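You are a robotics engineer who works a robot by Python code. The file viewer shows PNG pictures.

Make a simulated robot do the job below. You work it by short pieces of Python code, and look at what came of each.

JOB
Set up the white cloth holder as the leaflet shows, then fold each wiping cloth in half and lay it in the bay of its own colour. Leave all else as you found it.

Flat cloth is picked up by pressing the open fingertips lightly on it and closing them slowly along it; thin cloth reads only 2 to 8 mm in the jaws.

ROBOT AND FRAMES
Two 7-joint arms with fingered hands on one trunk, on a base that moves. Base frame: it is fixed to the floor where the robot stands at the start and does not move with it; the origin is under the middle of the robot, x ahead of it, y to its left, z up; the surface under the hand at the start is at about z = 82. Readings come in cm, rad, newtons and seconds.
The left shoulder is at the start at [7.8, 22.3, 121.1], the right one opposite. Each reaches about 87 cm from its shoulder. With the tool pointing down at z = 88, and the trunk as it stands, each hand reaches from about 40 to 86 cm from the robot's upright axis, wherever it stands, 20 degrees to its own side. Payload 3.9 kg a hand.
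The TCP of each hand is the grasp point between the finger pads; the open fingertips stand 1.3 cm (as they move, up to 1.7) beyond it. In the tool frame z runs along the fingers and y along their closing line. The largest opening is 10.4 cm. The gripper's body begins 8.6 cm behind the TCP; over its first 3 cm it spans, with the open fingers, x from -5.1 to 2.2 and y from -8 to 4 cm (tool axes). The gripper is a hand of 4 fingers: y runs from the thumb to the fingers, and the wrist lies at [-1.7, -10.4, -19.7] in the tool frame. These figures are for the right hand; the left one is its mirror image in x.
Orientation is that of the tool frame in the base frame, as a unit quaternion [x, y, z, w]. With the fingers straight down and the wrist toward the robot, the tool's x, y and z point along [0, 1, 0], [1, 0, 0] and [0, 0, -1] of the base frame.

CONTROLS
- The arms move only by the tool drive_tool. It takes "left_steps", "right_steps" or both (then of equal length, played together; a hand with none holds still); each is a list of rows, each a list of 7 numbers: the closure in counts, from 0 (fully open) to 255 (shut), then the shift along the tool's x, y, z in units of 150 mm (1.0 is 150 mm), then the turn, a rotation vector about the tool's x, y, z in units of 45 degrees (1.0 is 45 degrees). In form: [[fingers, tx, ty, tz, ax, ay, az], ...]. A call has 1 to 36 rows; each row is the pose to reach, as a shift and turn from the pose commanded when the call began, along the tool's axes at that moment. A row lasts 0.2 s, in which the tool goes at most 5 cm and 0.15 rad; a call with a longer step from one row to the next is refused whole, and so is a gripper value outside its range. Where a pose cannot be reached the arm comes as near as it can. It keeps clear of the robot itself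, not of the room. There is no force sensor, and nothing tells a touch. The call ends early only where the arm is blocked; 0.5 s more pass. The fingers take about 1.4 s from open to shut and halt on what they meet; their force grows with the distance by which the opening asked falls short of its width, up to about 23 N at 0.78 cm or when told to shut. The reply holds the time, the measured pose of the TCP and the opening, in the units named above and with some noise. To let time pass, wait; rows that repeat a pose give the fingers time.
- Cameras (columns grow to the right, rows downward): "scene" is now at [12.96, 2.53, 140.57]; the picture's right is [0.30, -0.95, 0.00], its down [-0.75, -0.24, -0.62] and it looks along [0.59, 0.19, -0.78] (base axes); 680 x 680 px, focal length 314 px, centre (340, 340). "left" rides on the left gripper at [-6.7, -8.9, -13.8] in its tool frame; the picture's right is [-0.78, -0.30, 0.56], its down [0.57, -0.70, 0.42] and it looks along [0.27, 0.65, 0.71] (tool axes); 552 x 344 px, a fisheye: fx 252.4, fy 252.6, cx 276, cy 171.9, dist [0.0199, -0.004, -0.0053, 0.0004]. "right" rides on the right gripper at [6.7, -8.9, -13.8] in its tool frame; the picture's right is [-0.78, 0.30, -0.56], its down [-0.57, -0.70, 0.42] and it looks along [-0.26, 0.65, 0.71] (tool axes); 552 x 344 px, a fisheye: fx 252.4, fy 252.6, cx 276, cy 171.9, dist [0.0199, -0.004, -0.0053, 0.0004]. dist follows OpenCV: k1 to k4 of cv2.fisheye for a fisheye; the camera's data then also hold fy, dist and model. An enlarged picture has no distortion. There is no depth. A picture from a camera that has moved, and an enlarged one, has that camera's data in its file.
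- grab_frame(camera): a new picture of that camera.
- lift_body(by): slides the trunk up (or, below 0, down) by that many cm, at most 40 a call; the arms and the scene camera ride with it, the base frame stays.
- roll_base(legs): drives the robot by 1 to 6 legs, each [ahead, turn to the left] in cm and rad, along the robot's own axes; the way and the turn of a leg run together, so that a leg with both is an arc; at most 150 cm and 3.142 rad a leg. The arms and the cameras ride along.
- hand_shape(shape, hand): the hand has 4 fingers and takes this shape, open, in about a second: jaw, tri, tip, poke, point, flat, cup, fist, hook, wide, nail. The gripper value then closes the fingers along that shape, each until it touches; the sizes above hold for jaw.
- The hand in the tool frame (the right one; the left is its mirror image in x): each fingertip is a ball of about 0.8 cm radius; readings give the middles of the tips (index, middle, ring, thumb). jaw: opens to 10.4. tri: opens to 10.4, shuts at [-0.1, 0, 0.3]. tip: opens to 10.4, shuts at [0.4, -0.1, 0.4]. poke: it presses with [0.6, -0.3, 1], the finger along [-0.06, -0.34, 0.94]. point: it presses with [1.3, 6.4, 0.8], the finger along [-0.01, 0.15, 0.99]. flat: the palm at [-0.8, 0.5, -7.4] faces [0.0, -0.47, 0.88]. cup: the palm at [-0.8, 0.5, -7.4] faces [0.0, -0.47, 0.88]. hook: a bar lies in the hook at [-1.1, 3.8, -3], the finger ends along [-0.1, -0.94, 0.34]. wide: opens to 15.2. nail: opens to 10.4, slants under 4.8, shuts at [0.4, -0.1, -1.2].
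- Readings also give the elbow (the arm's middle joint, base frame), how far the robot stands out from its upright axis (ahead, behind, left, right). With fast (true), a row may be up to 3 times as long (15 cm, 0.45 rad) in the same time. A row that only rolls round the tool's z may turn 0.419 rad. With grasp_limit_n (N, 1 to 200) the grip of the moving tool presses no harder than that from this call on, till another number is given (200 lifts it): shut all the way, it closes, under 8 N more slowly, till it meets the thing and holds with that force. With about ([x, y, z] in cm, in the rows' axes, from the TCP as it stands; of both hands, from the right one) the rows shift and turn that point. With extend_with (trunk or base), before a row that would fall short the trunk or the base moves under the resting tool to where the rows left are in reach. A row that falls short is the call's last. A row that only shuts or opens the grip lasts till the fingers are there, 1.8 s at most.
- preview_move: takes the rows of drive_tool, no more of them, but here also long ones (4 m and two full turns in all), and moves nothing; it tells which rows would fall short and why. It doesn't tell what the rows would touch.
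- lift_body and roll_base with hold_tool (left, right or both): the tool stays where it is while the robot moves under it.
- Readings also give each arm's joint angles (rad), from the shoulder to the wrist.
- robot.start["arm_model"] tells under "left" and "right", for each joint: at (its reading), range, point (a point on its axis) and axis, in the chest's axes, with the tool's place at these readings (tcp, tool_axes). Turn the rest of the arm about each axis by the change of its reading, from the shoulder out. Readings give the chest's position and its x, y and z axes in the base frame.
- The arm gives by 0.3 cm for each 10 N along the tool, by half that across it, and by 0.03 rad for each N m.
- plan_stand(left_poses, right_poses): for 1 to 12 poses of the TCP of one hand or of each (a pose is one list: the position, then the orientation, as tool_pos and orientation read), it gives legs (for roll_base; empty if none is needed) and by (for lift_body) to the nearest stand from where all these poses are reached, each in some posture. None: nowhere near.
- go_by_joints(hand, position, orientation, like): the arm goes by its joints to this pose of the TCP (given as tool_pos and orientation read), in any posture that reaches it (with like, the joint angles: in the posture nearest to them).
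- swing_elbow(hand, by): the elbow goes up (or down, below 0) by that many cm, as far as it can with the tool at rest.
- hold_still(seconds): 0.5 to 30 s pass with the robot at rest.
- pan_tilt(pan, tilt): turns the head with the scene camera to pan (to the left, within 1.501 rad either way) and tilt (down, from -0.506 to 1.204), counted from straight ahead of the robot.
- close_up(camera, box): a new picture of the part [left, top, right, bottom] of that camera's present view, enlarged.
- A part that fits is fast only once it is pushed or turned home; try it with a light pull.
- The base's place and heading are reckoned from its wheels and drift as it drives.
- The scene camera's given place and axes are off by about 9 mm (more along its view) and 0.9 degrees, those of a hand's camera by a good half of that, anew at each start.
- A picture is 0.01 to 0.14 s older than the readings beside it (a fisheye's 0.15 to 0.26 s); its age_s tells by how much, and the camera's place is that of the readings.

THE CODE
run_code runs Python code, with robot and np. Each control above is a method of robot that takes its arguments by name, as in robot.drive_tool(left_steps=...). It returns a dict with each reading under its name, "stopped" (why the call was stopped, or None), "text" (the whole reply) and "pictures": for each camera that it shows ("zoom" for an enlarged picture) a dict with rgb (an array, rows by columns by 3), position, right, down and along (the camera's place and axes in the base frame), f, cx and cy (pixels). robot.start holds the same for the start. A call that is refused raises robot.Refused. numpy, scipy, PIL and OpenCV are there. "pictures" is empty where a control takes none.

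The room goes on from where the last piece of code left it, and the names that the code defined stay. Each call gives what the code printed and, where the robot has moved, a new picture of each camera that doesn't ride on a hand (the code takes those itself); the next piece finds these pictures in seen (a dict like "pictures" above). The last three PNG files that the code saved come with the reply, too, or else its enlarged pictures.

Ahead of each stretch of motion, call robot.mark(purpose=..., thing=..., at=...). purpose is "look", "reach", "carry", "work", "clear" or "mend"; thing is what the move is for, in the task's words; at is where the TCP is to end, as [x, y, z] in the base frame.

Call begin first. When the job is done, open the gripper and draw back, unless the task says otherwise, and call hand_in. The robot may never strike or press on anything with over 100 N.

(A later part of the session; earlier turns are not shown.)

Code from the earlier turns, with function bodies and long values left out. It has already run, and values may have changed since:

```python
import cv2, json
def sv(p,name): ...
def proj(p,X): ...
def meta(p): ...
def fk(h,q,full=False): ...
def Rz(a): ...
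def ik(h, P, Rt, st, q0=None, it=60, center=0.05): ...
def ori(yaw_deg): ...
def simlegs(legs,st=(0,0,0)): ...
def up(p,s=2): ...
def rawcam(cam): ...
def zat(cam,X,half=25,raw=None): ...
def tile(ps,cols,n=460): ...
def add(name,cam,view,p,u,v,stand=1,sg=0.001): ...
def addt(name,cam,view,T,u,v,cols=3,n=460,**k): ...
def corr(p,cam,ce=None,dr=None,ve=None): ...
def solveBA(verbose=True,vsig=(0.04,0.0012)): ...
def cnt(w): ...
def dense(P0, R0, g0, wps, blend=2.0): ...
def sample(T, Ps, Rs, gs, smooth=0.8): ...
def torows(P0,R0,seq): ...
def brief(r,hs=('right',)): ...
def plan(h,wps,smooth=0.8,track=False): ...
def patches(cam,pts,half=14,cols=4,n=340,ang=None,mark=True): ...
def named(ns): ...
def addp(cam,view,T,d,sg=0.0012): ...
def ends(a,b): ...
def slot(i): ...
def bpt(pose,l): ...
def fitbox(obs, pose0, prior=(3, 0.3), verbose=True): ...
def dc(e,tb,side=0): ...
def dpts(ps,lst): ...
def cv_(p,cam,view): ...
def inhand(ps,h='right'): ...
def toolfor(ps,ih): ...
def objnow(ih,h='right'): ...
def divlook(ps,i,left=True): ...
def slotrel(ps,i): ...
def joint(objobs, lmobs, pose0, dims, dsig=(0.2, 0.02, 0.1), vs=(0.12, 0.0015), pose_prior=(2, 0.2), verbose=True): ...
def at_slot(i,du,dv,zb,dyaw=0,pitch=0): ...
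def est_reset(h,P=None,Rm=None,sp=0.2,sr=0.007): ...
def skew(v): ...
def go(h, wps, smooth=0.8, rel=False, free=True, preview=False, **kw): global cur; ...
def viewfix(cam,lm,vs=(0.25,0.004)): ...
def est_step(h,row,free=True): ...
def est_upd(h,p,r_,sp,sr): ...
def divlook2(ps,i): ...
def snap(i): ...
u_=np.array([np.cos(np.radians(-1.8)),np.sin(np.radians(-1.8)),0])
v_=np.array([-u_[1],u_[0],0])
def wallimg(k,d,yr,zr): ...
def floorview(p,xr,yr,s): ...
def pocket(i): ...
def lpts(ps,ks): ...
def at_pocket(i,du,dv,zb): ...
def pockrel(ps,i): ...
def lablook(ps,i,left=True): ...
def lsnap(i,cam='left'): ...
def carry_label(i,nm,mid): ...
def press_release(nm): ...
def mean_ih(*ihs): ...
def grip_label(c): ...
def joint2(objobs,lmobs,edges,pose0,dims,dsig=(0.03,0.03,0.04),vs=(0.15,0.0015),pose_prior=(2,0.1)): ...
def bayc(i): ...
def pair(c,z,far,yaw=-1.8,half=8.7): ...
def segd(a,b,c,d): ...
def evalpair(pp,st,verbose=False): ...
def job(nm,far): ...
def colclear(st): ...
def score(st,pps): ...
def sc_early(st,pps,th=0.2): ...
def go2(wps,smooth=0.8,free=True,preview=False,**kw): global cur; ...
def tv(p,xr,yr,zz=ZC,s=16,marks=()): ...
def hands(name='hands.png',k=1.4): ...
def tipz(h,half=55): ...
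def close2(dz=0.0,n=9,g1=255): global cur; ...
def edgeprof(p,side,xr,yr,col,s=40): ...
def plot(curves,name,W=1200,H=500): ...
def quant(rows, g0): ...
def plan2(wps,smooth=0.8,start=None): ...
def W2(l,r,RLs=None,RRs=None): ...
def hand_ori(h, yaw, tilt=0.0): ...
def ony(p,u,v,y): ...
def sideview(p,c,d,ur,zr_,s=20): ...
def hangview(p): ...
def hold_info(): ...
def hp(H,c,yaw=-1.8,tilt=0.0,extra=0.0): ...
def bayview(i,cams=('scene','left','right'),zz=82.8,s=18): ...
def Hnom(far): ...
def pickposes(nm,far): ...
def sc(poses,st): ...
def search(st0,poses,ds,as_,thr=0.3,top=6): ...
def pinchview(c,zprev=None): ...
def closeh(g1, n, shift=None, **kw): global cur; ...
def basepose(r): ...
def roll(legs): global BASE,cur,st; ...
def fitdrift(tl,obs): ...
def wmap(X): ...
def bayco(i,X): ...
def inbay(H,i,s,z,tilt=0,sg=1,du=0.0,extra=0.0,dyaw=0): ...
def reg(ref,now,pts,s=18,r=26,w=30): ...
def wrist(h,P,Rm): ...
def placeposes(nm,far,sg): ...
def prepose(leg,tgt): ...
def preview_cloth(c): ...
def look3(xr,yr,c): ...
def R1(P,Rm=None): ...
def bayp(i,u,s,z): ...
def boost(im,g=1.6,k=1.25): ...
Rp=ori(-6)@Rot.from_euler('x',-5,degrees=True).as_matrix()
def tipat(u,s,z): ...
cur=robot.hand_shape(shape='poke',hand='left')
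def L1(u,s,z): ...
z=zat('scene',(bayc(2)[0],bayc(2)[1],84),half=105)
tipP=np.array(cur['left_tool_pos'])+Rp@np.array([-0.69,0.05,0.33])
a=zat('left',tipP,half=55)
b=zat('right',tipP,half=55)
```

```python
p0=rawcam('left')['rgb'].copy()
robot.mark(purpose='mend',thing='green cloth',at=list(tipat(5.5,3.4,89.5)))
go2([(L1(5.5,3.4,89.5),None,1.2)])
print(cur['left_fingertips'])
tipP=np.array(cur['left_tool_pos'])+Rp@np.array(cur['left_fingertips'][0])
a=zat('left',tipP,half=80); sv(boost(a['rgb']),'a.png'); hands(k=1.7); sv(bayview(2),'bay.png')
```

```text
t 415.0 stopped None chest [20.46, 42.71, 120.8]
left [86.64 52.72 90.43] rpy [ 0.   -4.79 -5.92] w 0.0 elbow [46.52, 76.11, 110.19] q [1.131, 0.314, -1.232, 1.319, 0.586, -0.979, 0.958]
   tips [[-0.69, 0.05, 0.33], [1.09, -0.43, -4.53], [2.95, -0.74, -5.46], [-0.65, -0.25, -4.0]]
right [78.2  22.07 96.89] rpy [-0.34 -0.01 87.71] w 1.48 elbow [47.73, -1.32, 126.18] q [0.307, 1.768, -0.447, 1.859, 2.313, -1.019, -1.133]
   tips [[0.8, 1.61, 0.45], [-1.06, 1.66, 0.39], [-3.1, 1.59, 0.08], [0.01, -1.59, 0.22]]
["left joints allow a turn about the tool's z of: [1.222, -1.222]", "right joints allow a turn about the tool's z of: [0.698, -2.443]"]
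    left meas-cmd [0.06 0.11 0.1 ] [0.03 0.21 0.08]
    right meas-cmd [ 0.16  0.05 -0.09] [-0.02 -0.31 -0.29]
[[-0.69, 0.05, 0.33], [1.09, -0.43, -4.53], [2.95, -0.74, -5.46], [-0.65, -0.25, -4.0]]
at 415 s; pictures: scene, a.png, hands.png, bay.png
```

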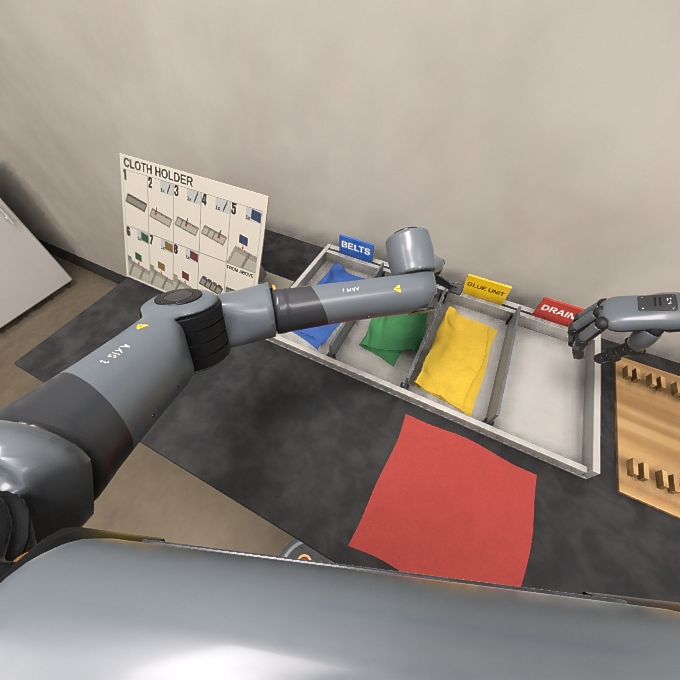

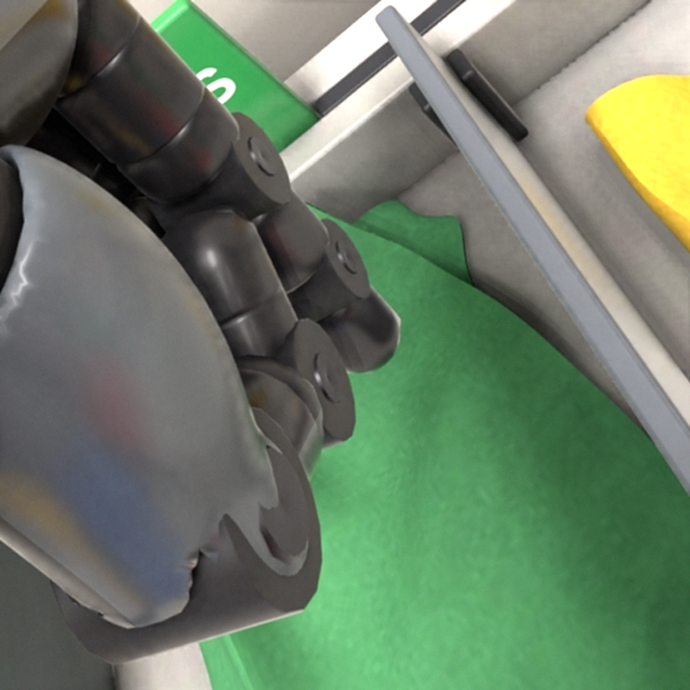

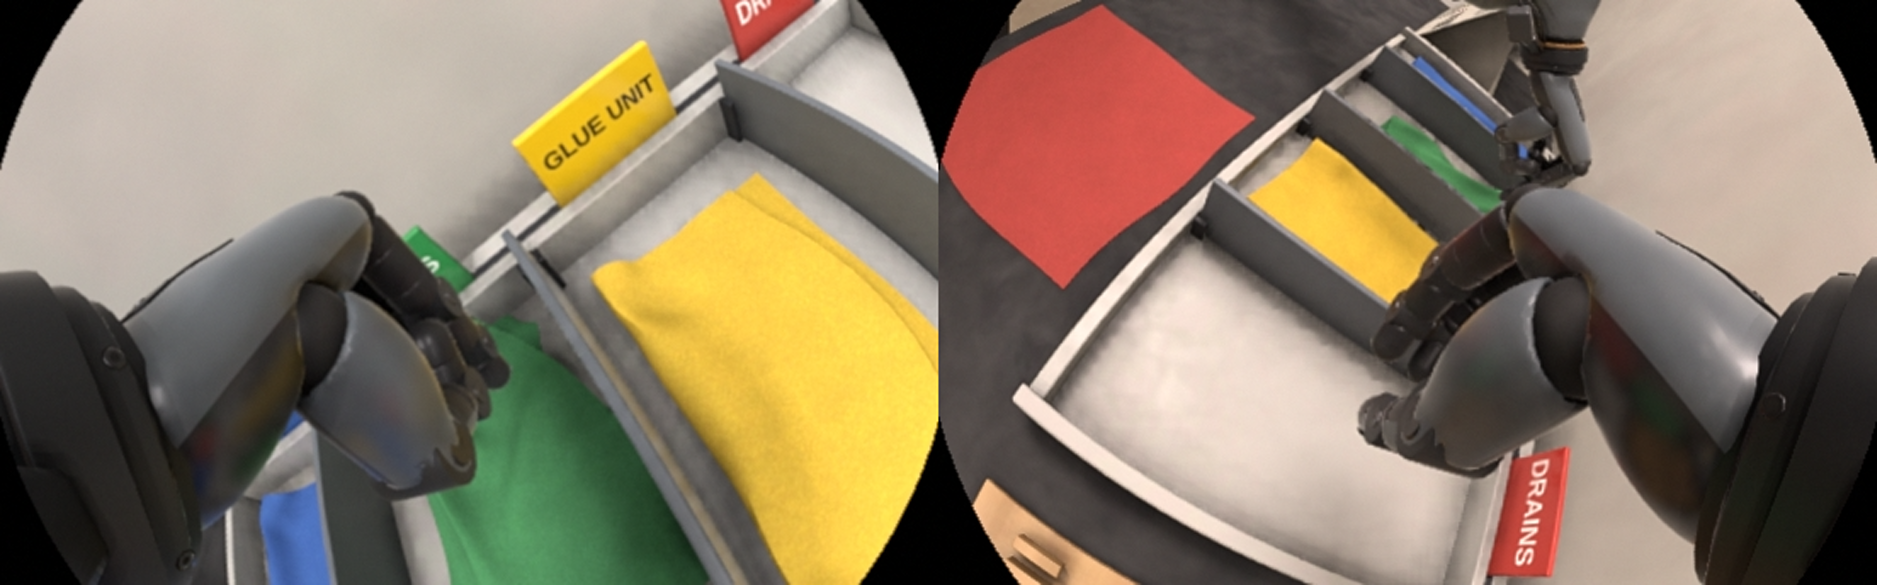

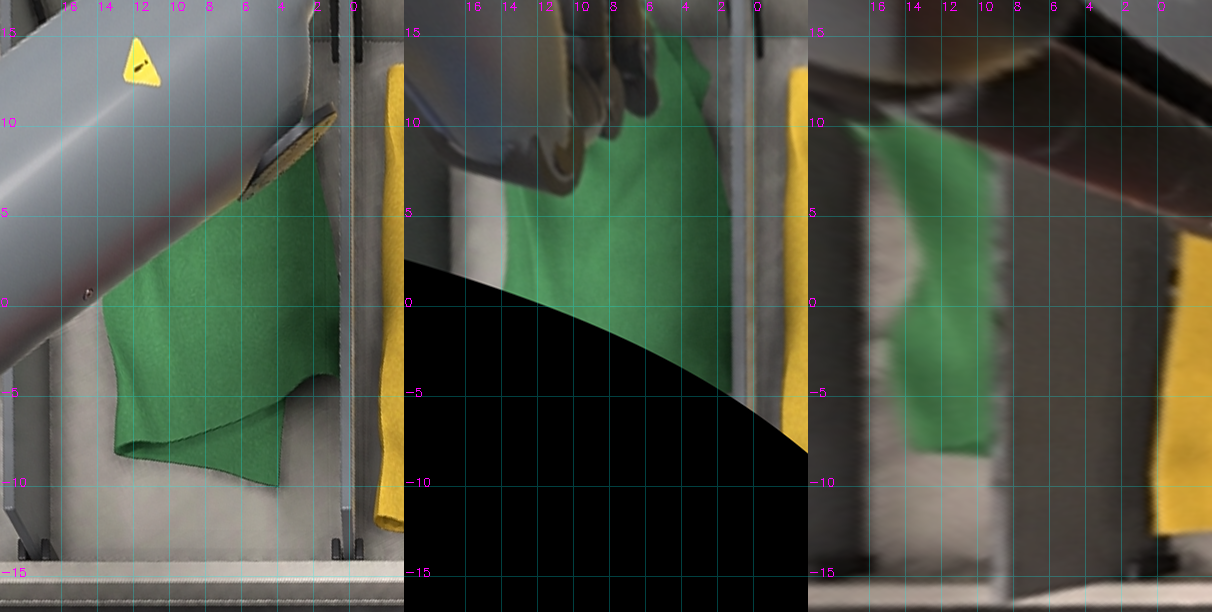

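```python
robot.mark(purpose='mend',thing='green cloth',at=list(tipat(-6,3.5,94)))
go2([(L1(-6,3.5,94),None,3.0)])
z=zat('scene',(bayc(2)[0],bayc(2)[1],84),half=80); sv(z,'z.png'); hands(k=1.7); sv(bayview(2),'bay.png')
```

```text
t 417.0 stopped None chest [20.46, 42.72, 120.83]
left [75.13 53.05 94.95] rpy [ 0.   -4.79 -5.92] w 0.0 elbow [41.84, 82.96, 109.59] q [1.002, 0.576, -1.189, 1.92, 0.494, -1.257, 1.108]
   tips [[-0.69, 0.05, 0.33], [1.09, -0.43, -4.53], [2.95, -0.74, -5.46], [-0.65, -0.25, -4.0]]
right [78.2  22.07 96.89] rpy [-0.34 -0.01 87.71] w 1.48 elbow [47.73, -1.32, 126.18] q [0.307, 1.768, -0.447, 1.859, 2.313, -1.019, -1.134]
   tips [[0.8, 1.61, 0.45], [-1.06, 1.66, 0.39], [-3.1, 1.59, 0.08], [0.01, -1.59, 0.22]]
["left joints allow a turn about the tool's z of: [3.665, -2.094]", "right joints allow a turn about the tool's z of: [0.698, -2.443]"]
    left meas-cmd [ 0.04 -0.02  0.12] [0.03 0.21 0.08]
    right meas-cmd [ 0.13  0.03 -0.07] [-0.02 -0.27 -0.26]
at 417 s; pictures: scene, z.png, hands.png, bay.png
```

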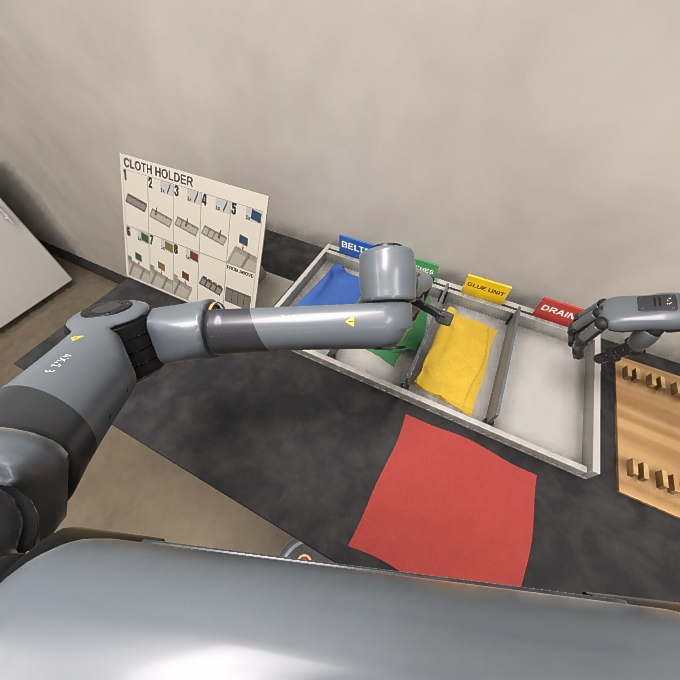

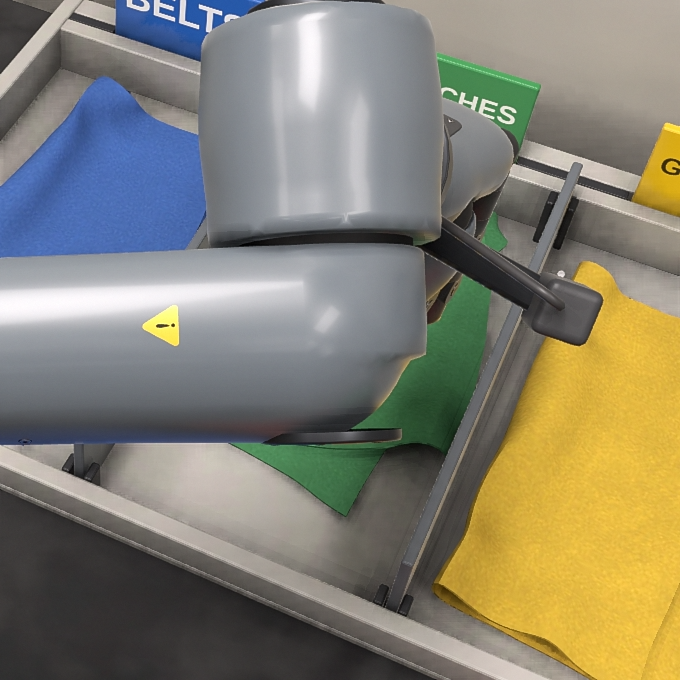

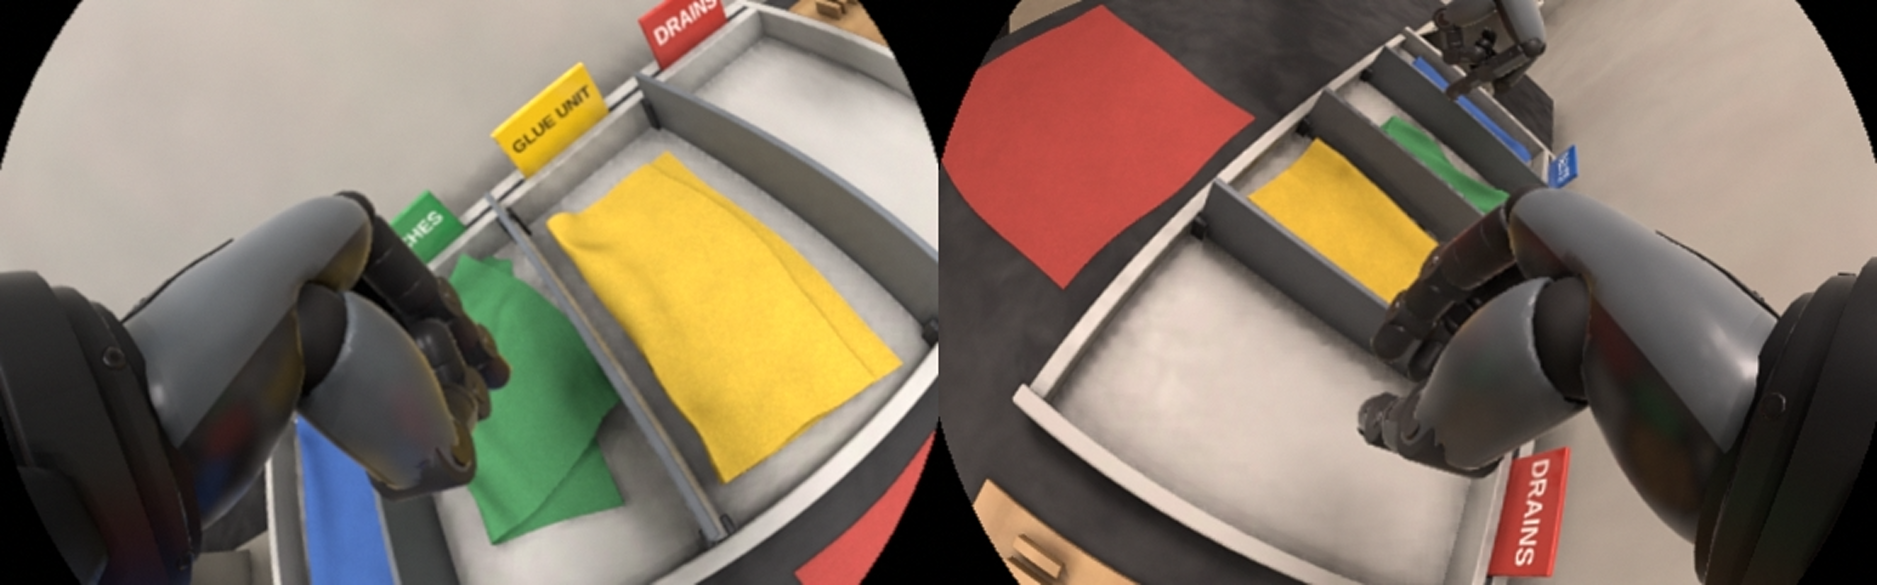

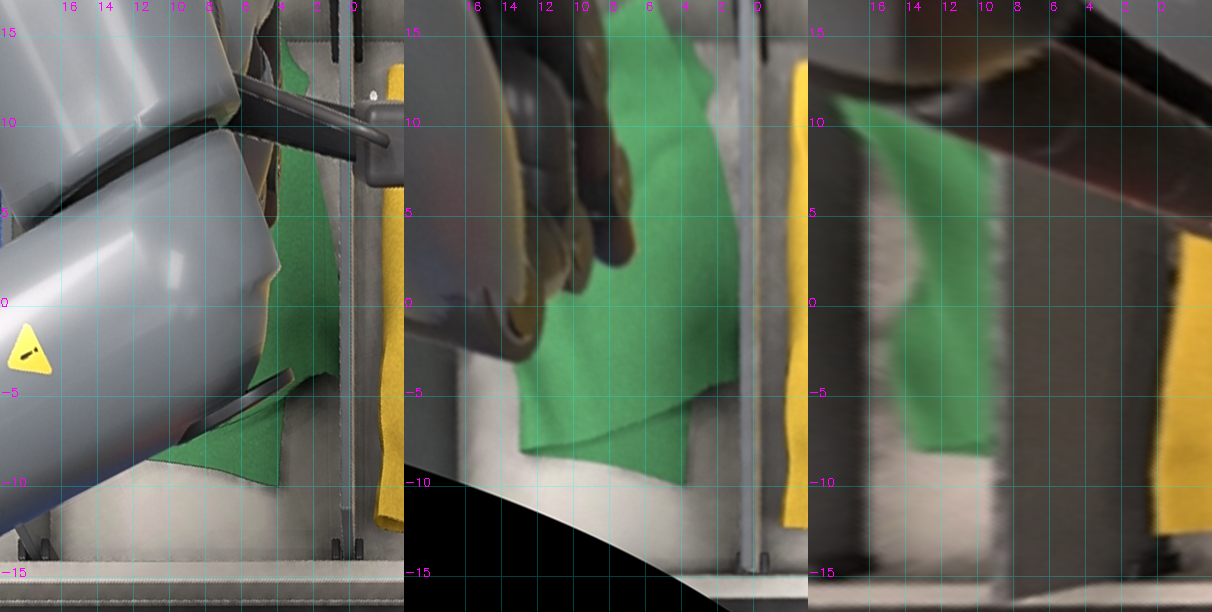

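```python
from scipy.spatial.transform import Rotation as Rot
Rp0=Rp.copy()
Rp=Rot.from_rotvec(np.radians(-7)*u_).as_matrix()@Rp0
PT_=np.array([-0.69,0.05,0.33])+0.8*(Rp.T@np.array([0,0,-1.]))
print(PT_, Rp@np.array([0,0,1.]))
robot.mark(purpose='mend',thing='green cloth',at=list(tipat(-5.8,2.7,82.7)))
go2([(L1(-2.0,2.3,86),None,3.0),(L1(-2.0,2.3,82.7),None,1.0),(L1(-2.0,2.3,82.7),None,1.0,1),(L1(-5.8,2.7,82.7),None,0.6)],smooth=0.3,free=False)
tipP=np.array(cur['left_tool_pos'])+Rp@np.array(cur['left_fingertips'][0]); print(bayco(2,tipP))
z=zat('scene',(bayc(2)[0],bayc(2)[1],84),half=80); sv(z,'z.png'); hands(k=1.7); sv(bayview(2),'bay.png')
```

```text
[-0.59 -0.03  1.12] [ 0.08 -0.13 -0.99]
t 420.3 stopped None chest [20.45, 42.73, 120.84]
left [74.52 52.57 83.75] rpy [-6.97 -5.61 -5.35] w 0.0 elbow [38.22, 82.38, 103.84] q [0.796, 0.531, -1.265, 1.758, 0.295, -0.972, 1.168]
   tips [[-0.69, 0.05, 0.33], [1.09, -0.43, -4.53], [2.95, -0.74, -5.46], [-0.55, -0.44, -4.08]]
right [78.19 22.08 96.9 ] rpy [-0.34 -0.01 87.71] w 1.48 elbow [47.73, -1.32, 126.18] q [0.307, 1.766, -0.449, 1.859, 2.313, -1.019, -1.134]
   tips [[0.8, 1.61, 0.45], [-1.06, 1.66, 0.39], [-3.1, 1.59, 0.08], [0.01, -1.59, 0.22]]
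["left joints allow a turn about the tool's z of: [0.698, -1.745]", "right joints allow a turn about the tool's z of: [0.698, -2.443]"]
    left meas-cmd [-0.04  0.14  0.01] [ 0.03 -0.14  0.01]
    right meas-cmd [ 0.11  0.04 -0.05] [-0.02 -0.25 -0.23]
[-5.84  2.84 83.51]
at 420 s; pictures: scene, z.png, hands.png, bay.png
```

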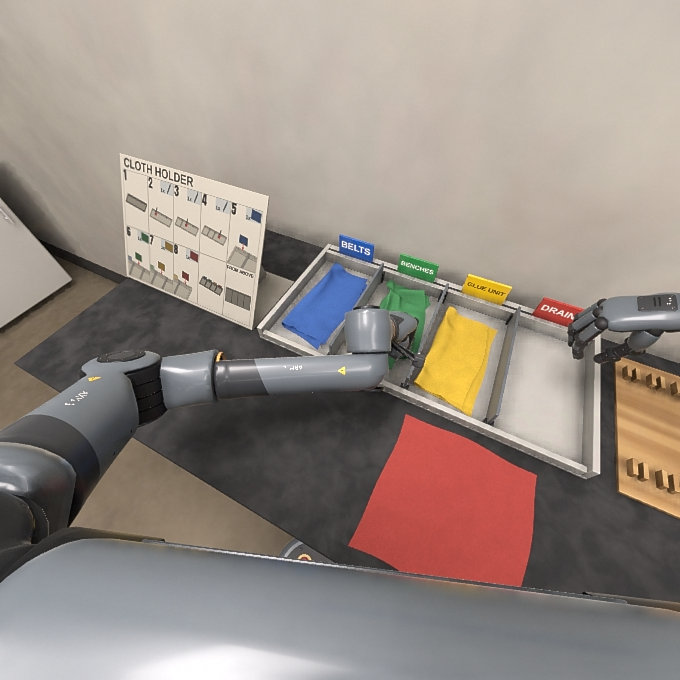

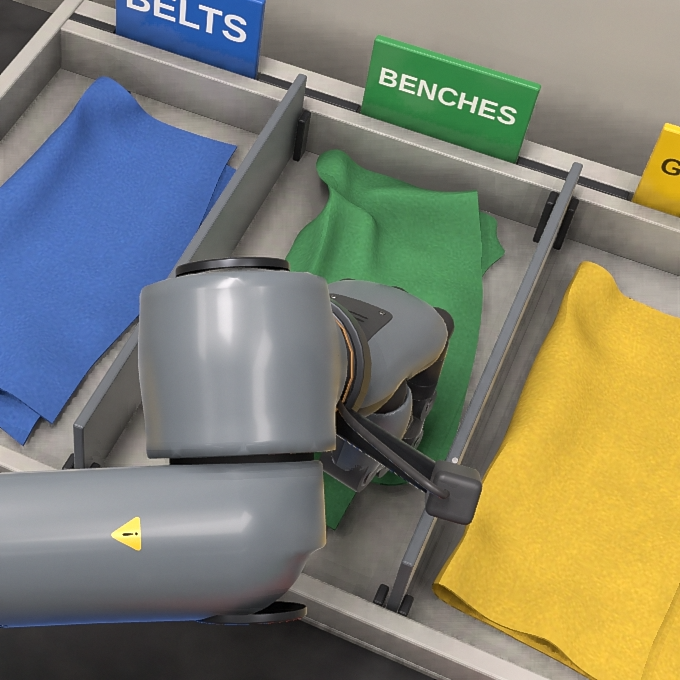

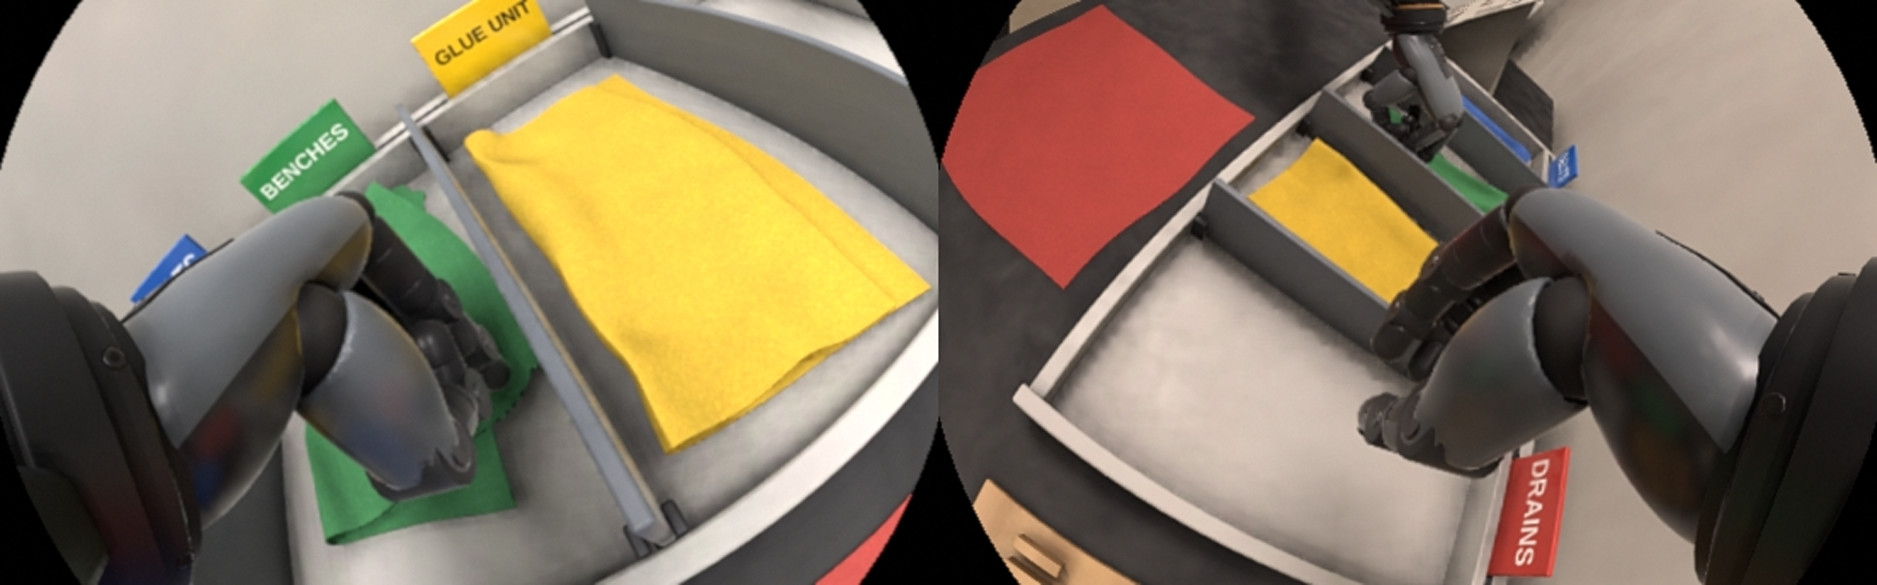

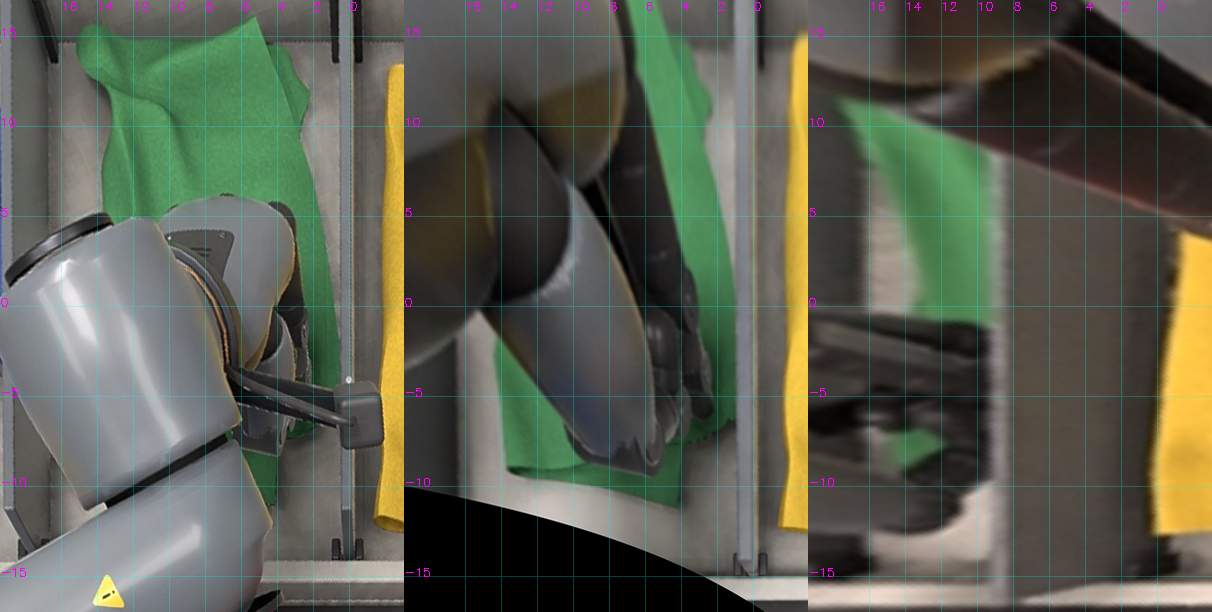

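```python
robot.mark(purpose='mend',thing='green cloth',at=list(tipat(-10.3,3.0,82.7)))
go2([(L1(-10.3,3.0,82.7),None,0.6)],smooth=0.3,free=False)
tipP=np.array(cur['left_tool_pos'])+Rp@np.array(cur['left_fingertips'][0]); print(bayco(2,tipP))
z=zat('scene',(bayc(2)[0],bayc(2)[1],84),half=80); sv(z,'z.png'); hands(k=1.7); sv(bayview(2),'bay.png')
```

```text
t 422.5 stopped None chest [20.45, 42.73, 120.82]
left [70.07 52.93 83.88] rpy [-6.9  -5.37 -5.37] w 0.0 elbow [35.45, 84.53, 103.74] q [0.723, 0.625, -1.285, 1.923, 0.22, -1.018, 1.215]
   tips [[-0.69, 0.05, 0.33], [1.09, -0.43, -4.53], [2.95, -0.74, -5.46], [-0.55, -0.44, -4.08]]
right [78.2  22.08 96.9 ] rpy [-0.34 -0.01 87.71] w 1.48 elbow [47.73, -1.32, 126.18] q [0.307, 1.768, -0.447, 1.859, 2.313, -1.019, -1.134]
   tips [[0.8, 1.61, 0.45], [-1.06, 1.66, 0.39], [-3.1, 1.59, 0.08], [0.01, -1.59, 0.22]]
["left joints allow a turn about the tool's z of: [0.873, -1.571]", "right joints allow a turn about the tool's z of: [0.698, -2.443]"]
    left meas-cmd [0.   0.06 0.14] [0.12 0.1  0.  ]
    right meas-cmd [ 0.12  0.04 -0.05] [-0.02 -0.25 -0.23]
[-10.3    3.06  83.64]
at 422 s; pictures: scene, z.png, hands.png, bay.png
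```

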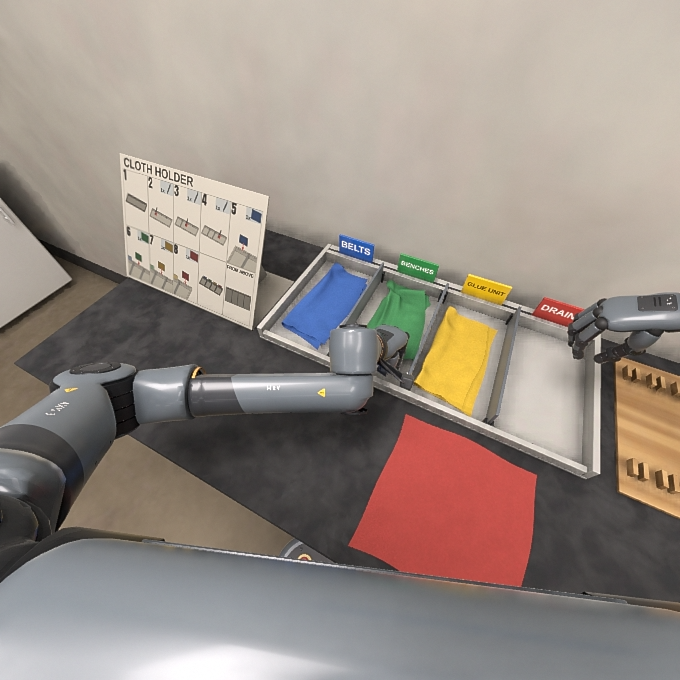

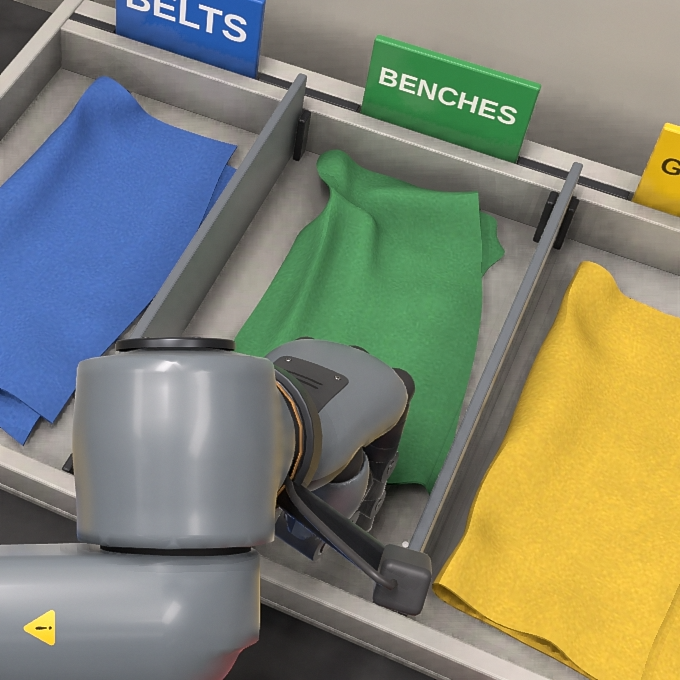

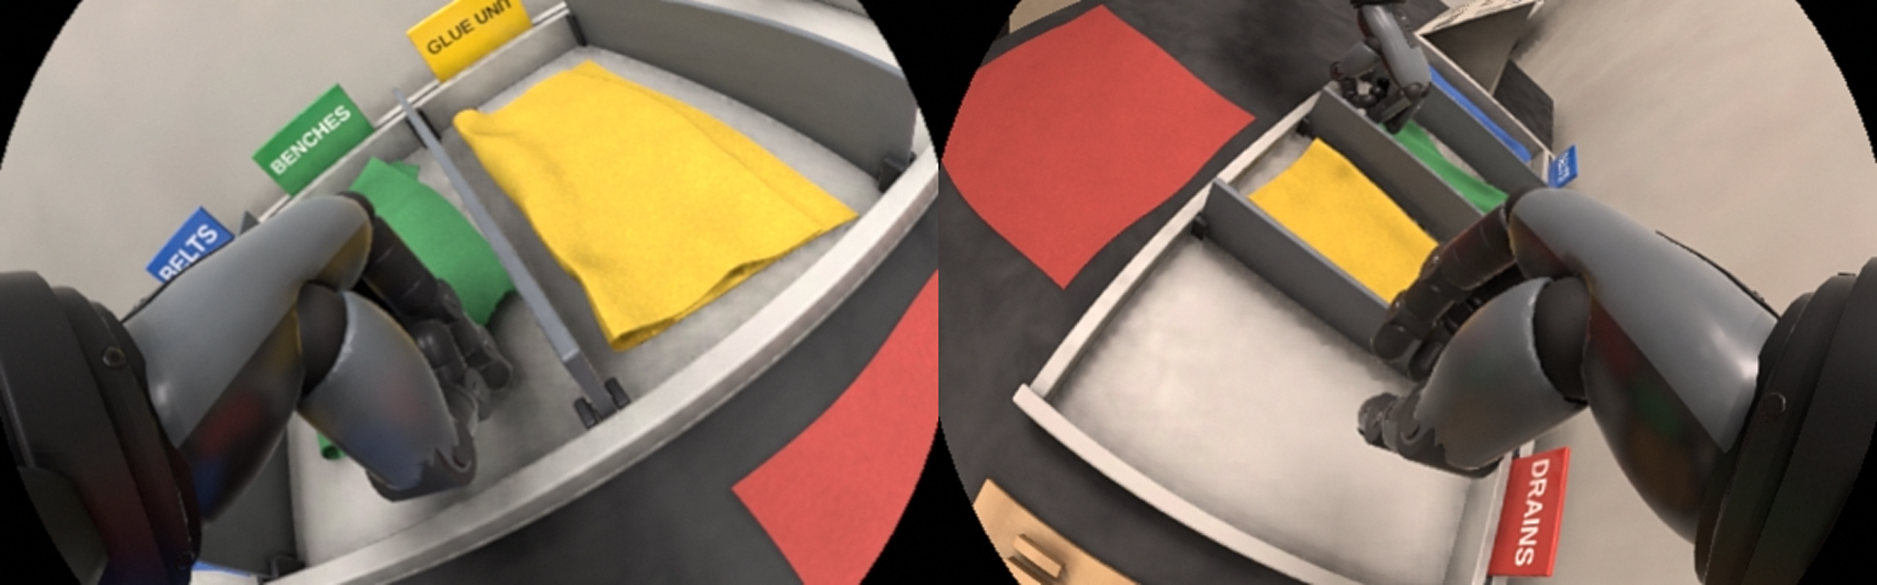

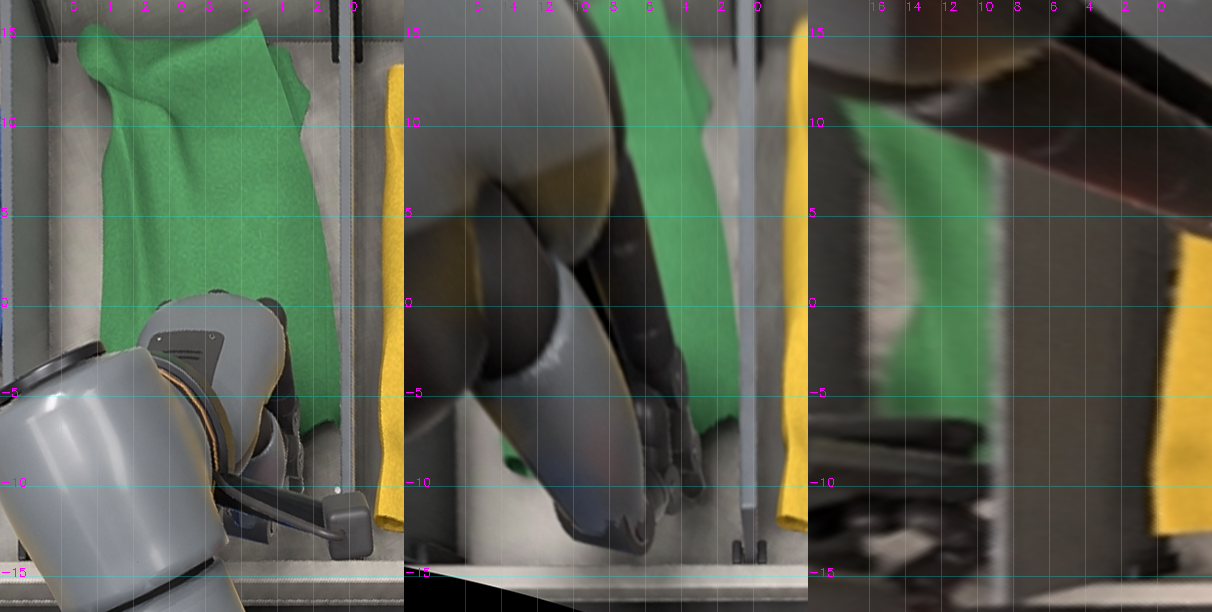

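```python
robot.mark(purpose='mend',thing='green cloth',at=list(tipat(-7.5,3.1,82.5)))
go2([(L1(-9.8,3.0,85.3),None,1.5),(L1(-3.3,2.3,85.6),None,2.5),(L1(-2.8,2.2,82.5),None,1.0),(L1(-2.8,2.2,82.5),None,1.0,1),(L1(-7.5,3.1,82.5),None,0.6)],smooth=0.3,free=False)
tipP=np.array(cur['left_tool_pos'])+Rp@np.array(cur['left_fingertips'][0]); print(bayco(2,tipP))
z=zat('scene',(bayc(2)[0],bayc(2)[1],84),half=80); sv(z,'z.png'); hands(k=1.7); sv(bayview(2),'bay.png')
```

```text
t 426.3 stopped None chest [20.42, 42.73, 120.82]
left [72.89 52.83 83.83] rpy [-6.98 -5.45 -5.36] w 0.0 elbow [37.22, 83.21, 104.0] q [0.773, 0.572, -1.279, 1.819, 0.269, -0.979, 1.192]
   tips [[-0.69, 0.05, 0.33], [1.09, -0.43, -4.53], [2.95, -0.74, -5.46], [-0.55, -0.44, -4.08]]
right [78.17 22.07 96.91] rpy [-0.34 -0.01 87.71] w 1.48 elbow [47.73, -1.32, 126.18] q [0.307, 1.768, -0.447, 1.859, 2.313, -1.019, -1.134]
   tips [[0.8, 1.61, 0.45], [-1.06, 1.66, 0.39], [-3.1, 1.59, 0.08], [0.01, -1.59, 0.22]]
["left joints allow a turn about the tool's z of: [0.873, -1.745]", "right joints allow a turn about the tool's z of: [0.698, -2.443]"]
    left meas-cmd [ 0.02 -0.05  0.29] [0.04 0.02 0.  ]
    right meas-cmd [ 0.09  0.03 -0.04] [-0.02 -0.25 -0.23]
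[-7.48  3.05 83.59]
at 426 s; pictures: scene, z.png, hands.png, bay.png
```

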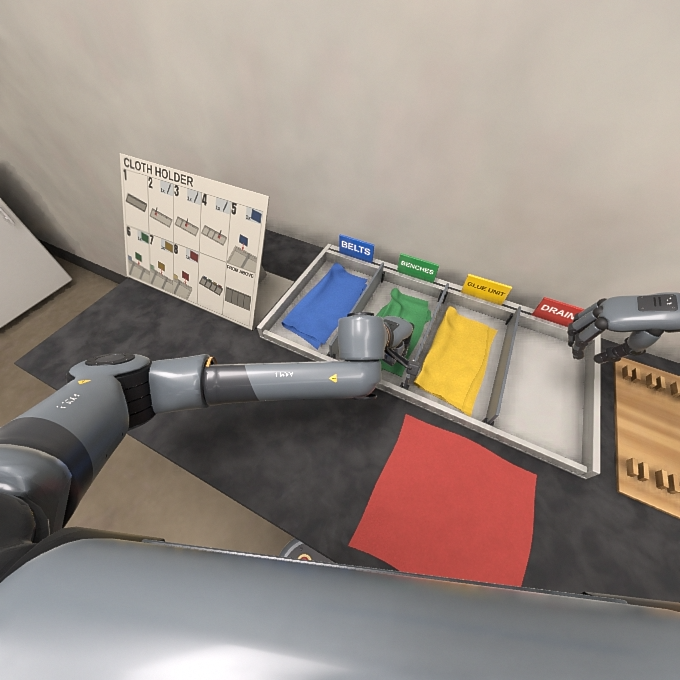

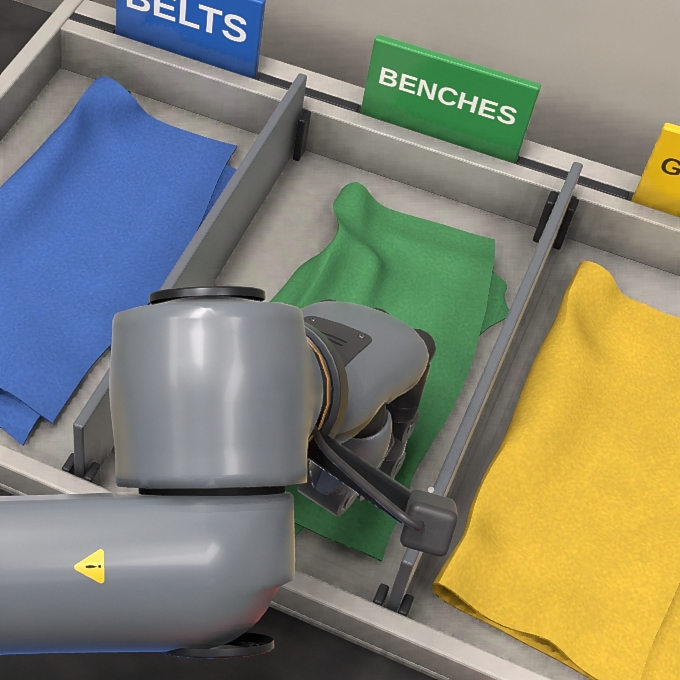

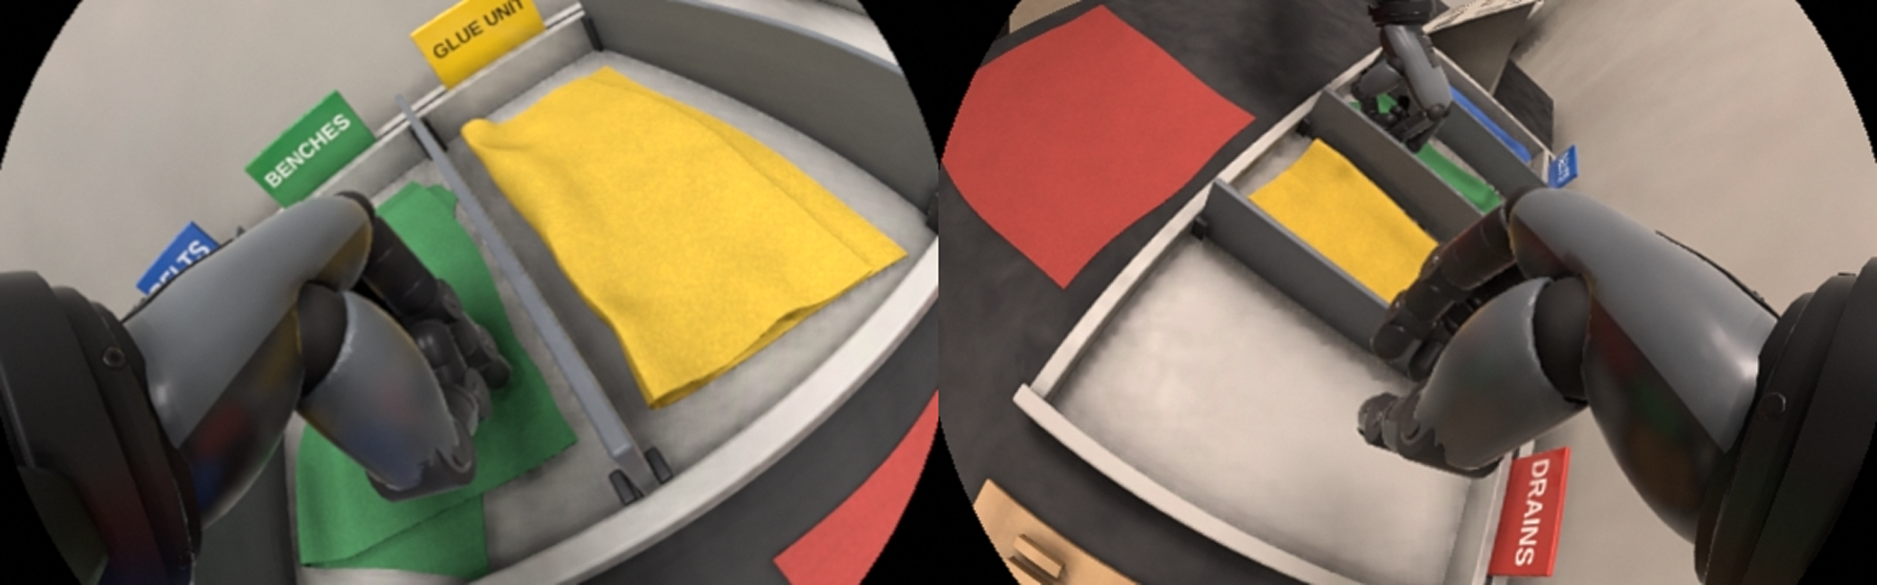

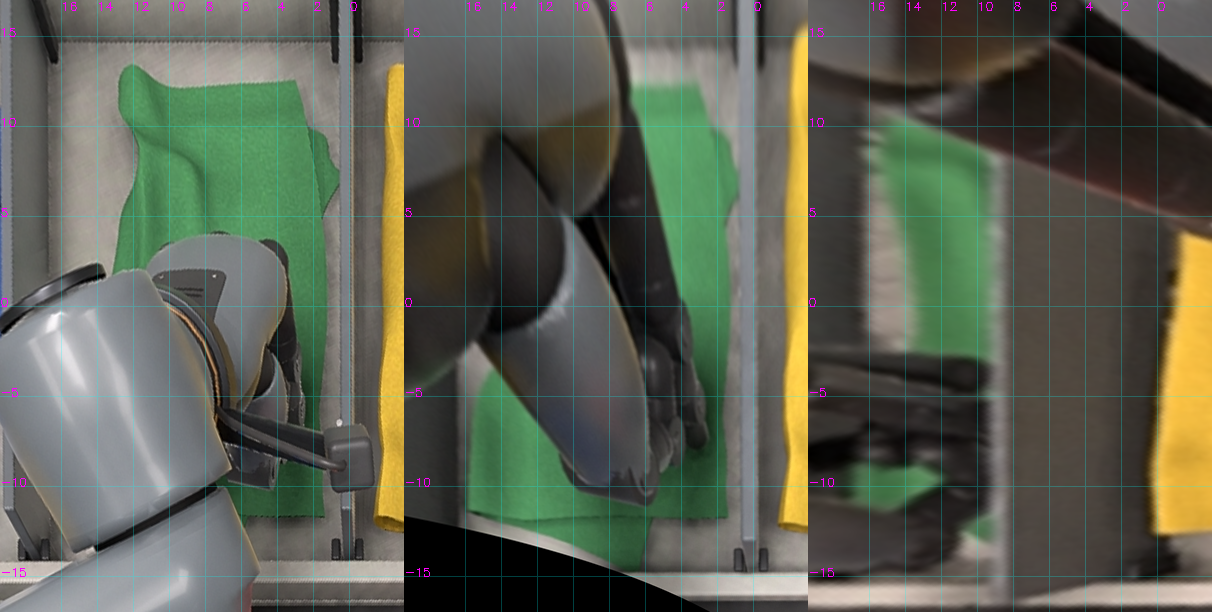

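```python
X=bayp(2,8.5,2,83)
a=zat('scene',X,half=22); b=zat('left',X,half=35)
sv(np.hstack([boost(a['rgb'],1.3,1.1),cv2.resize(boost(b['rgb'],1.2,1),(748,748))]),'a.png')
ac=corr(a,'scene'); bc=corr(b,'left')
print(bayco(2,np.array(ac['position'])),bayco(2,np.array(bc['position'])))
def bv(p,i,ur,sr,zz=82.9,s=50):
    c=bayc(i); us=np.arange(ur[1],ur[0],-1/s); ss=np.arange(sr[1],sr[0],-1/s); UU,SS=np.meshgrid(us,ss,indexing='ij')
    X=np.array([c[0],c[1],zz])+UU[...,None]*u_+(SS-8.2)[...,None]*v_
    uv=proj(p,X.reshape(-1,3)).reshape(*UU.shape,2).astype(np.float32); im=cv2.remap(p['rgb'],uv[...,0],uv[...,1],cv2.INTER_CUBIC); im=np.clip(im*1.3,0,255).astype(np.uint8); ov=im.copy()
    for u in range(int(ur[0]),int(ur[1])+1): cv2.line(ov,(0,int((ur[1]-u)*s)),(im.shape[1],int((ur[1]-u)*s)),(0,255,255),1)
    for t in range(int(sr[0]),int(sr[1])+1): cv2.line(ov,(int((sr[1]-t)*s),0),(int((sr[1]-t)*s),im.shape[0]),(0,255,255),1)
    im=cv2.addWeighted(im,.8,ov,.2,0)
    for u in range(int(ur[0]),int(ur[1])+1): cv2.putText(im,str(u),(0,int((ur[1]-u)*s)),0,0.5,(255,0,255),1)
    for t in range(int(sr[0]),int(sr[1])+1): cv2.putText(im,str(t),(int((sr[1]-t)*s),12),0,0.5,(255,0,255),1)
    return im
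sv(np.hstack([bv(ac,2,(2,16),(-2,7)),bv(bc,2,(2,16),(-2,7))]),'b.png')
```

```text
[-48.51  -2.18 141.24] [-18.15  -0.69  97.36]
at 426 s; pictures: a.png, b.png
```

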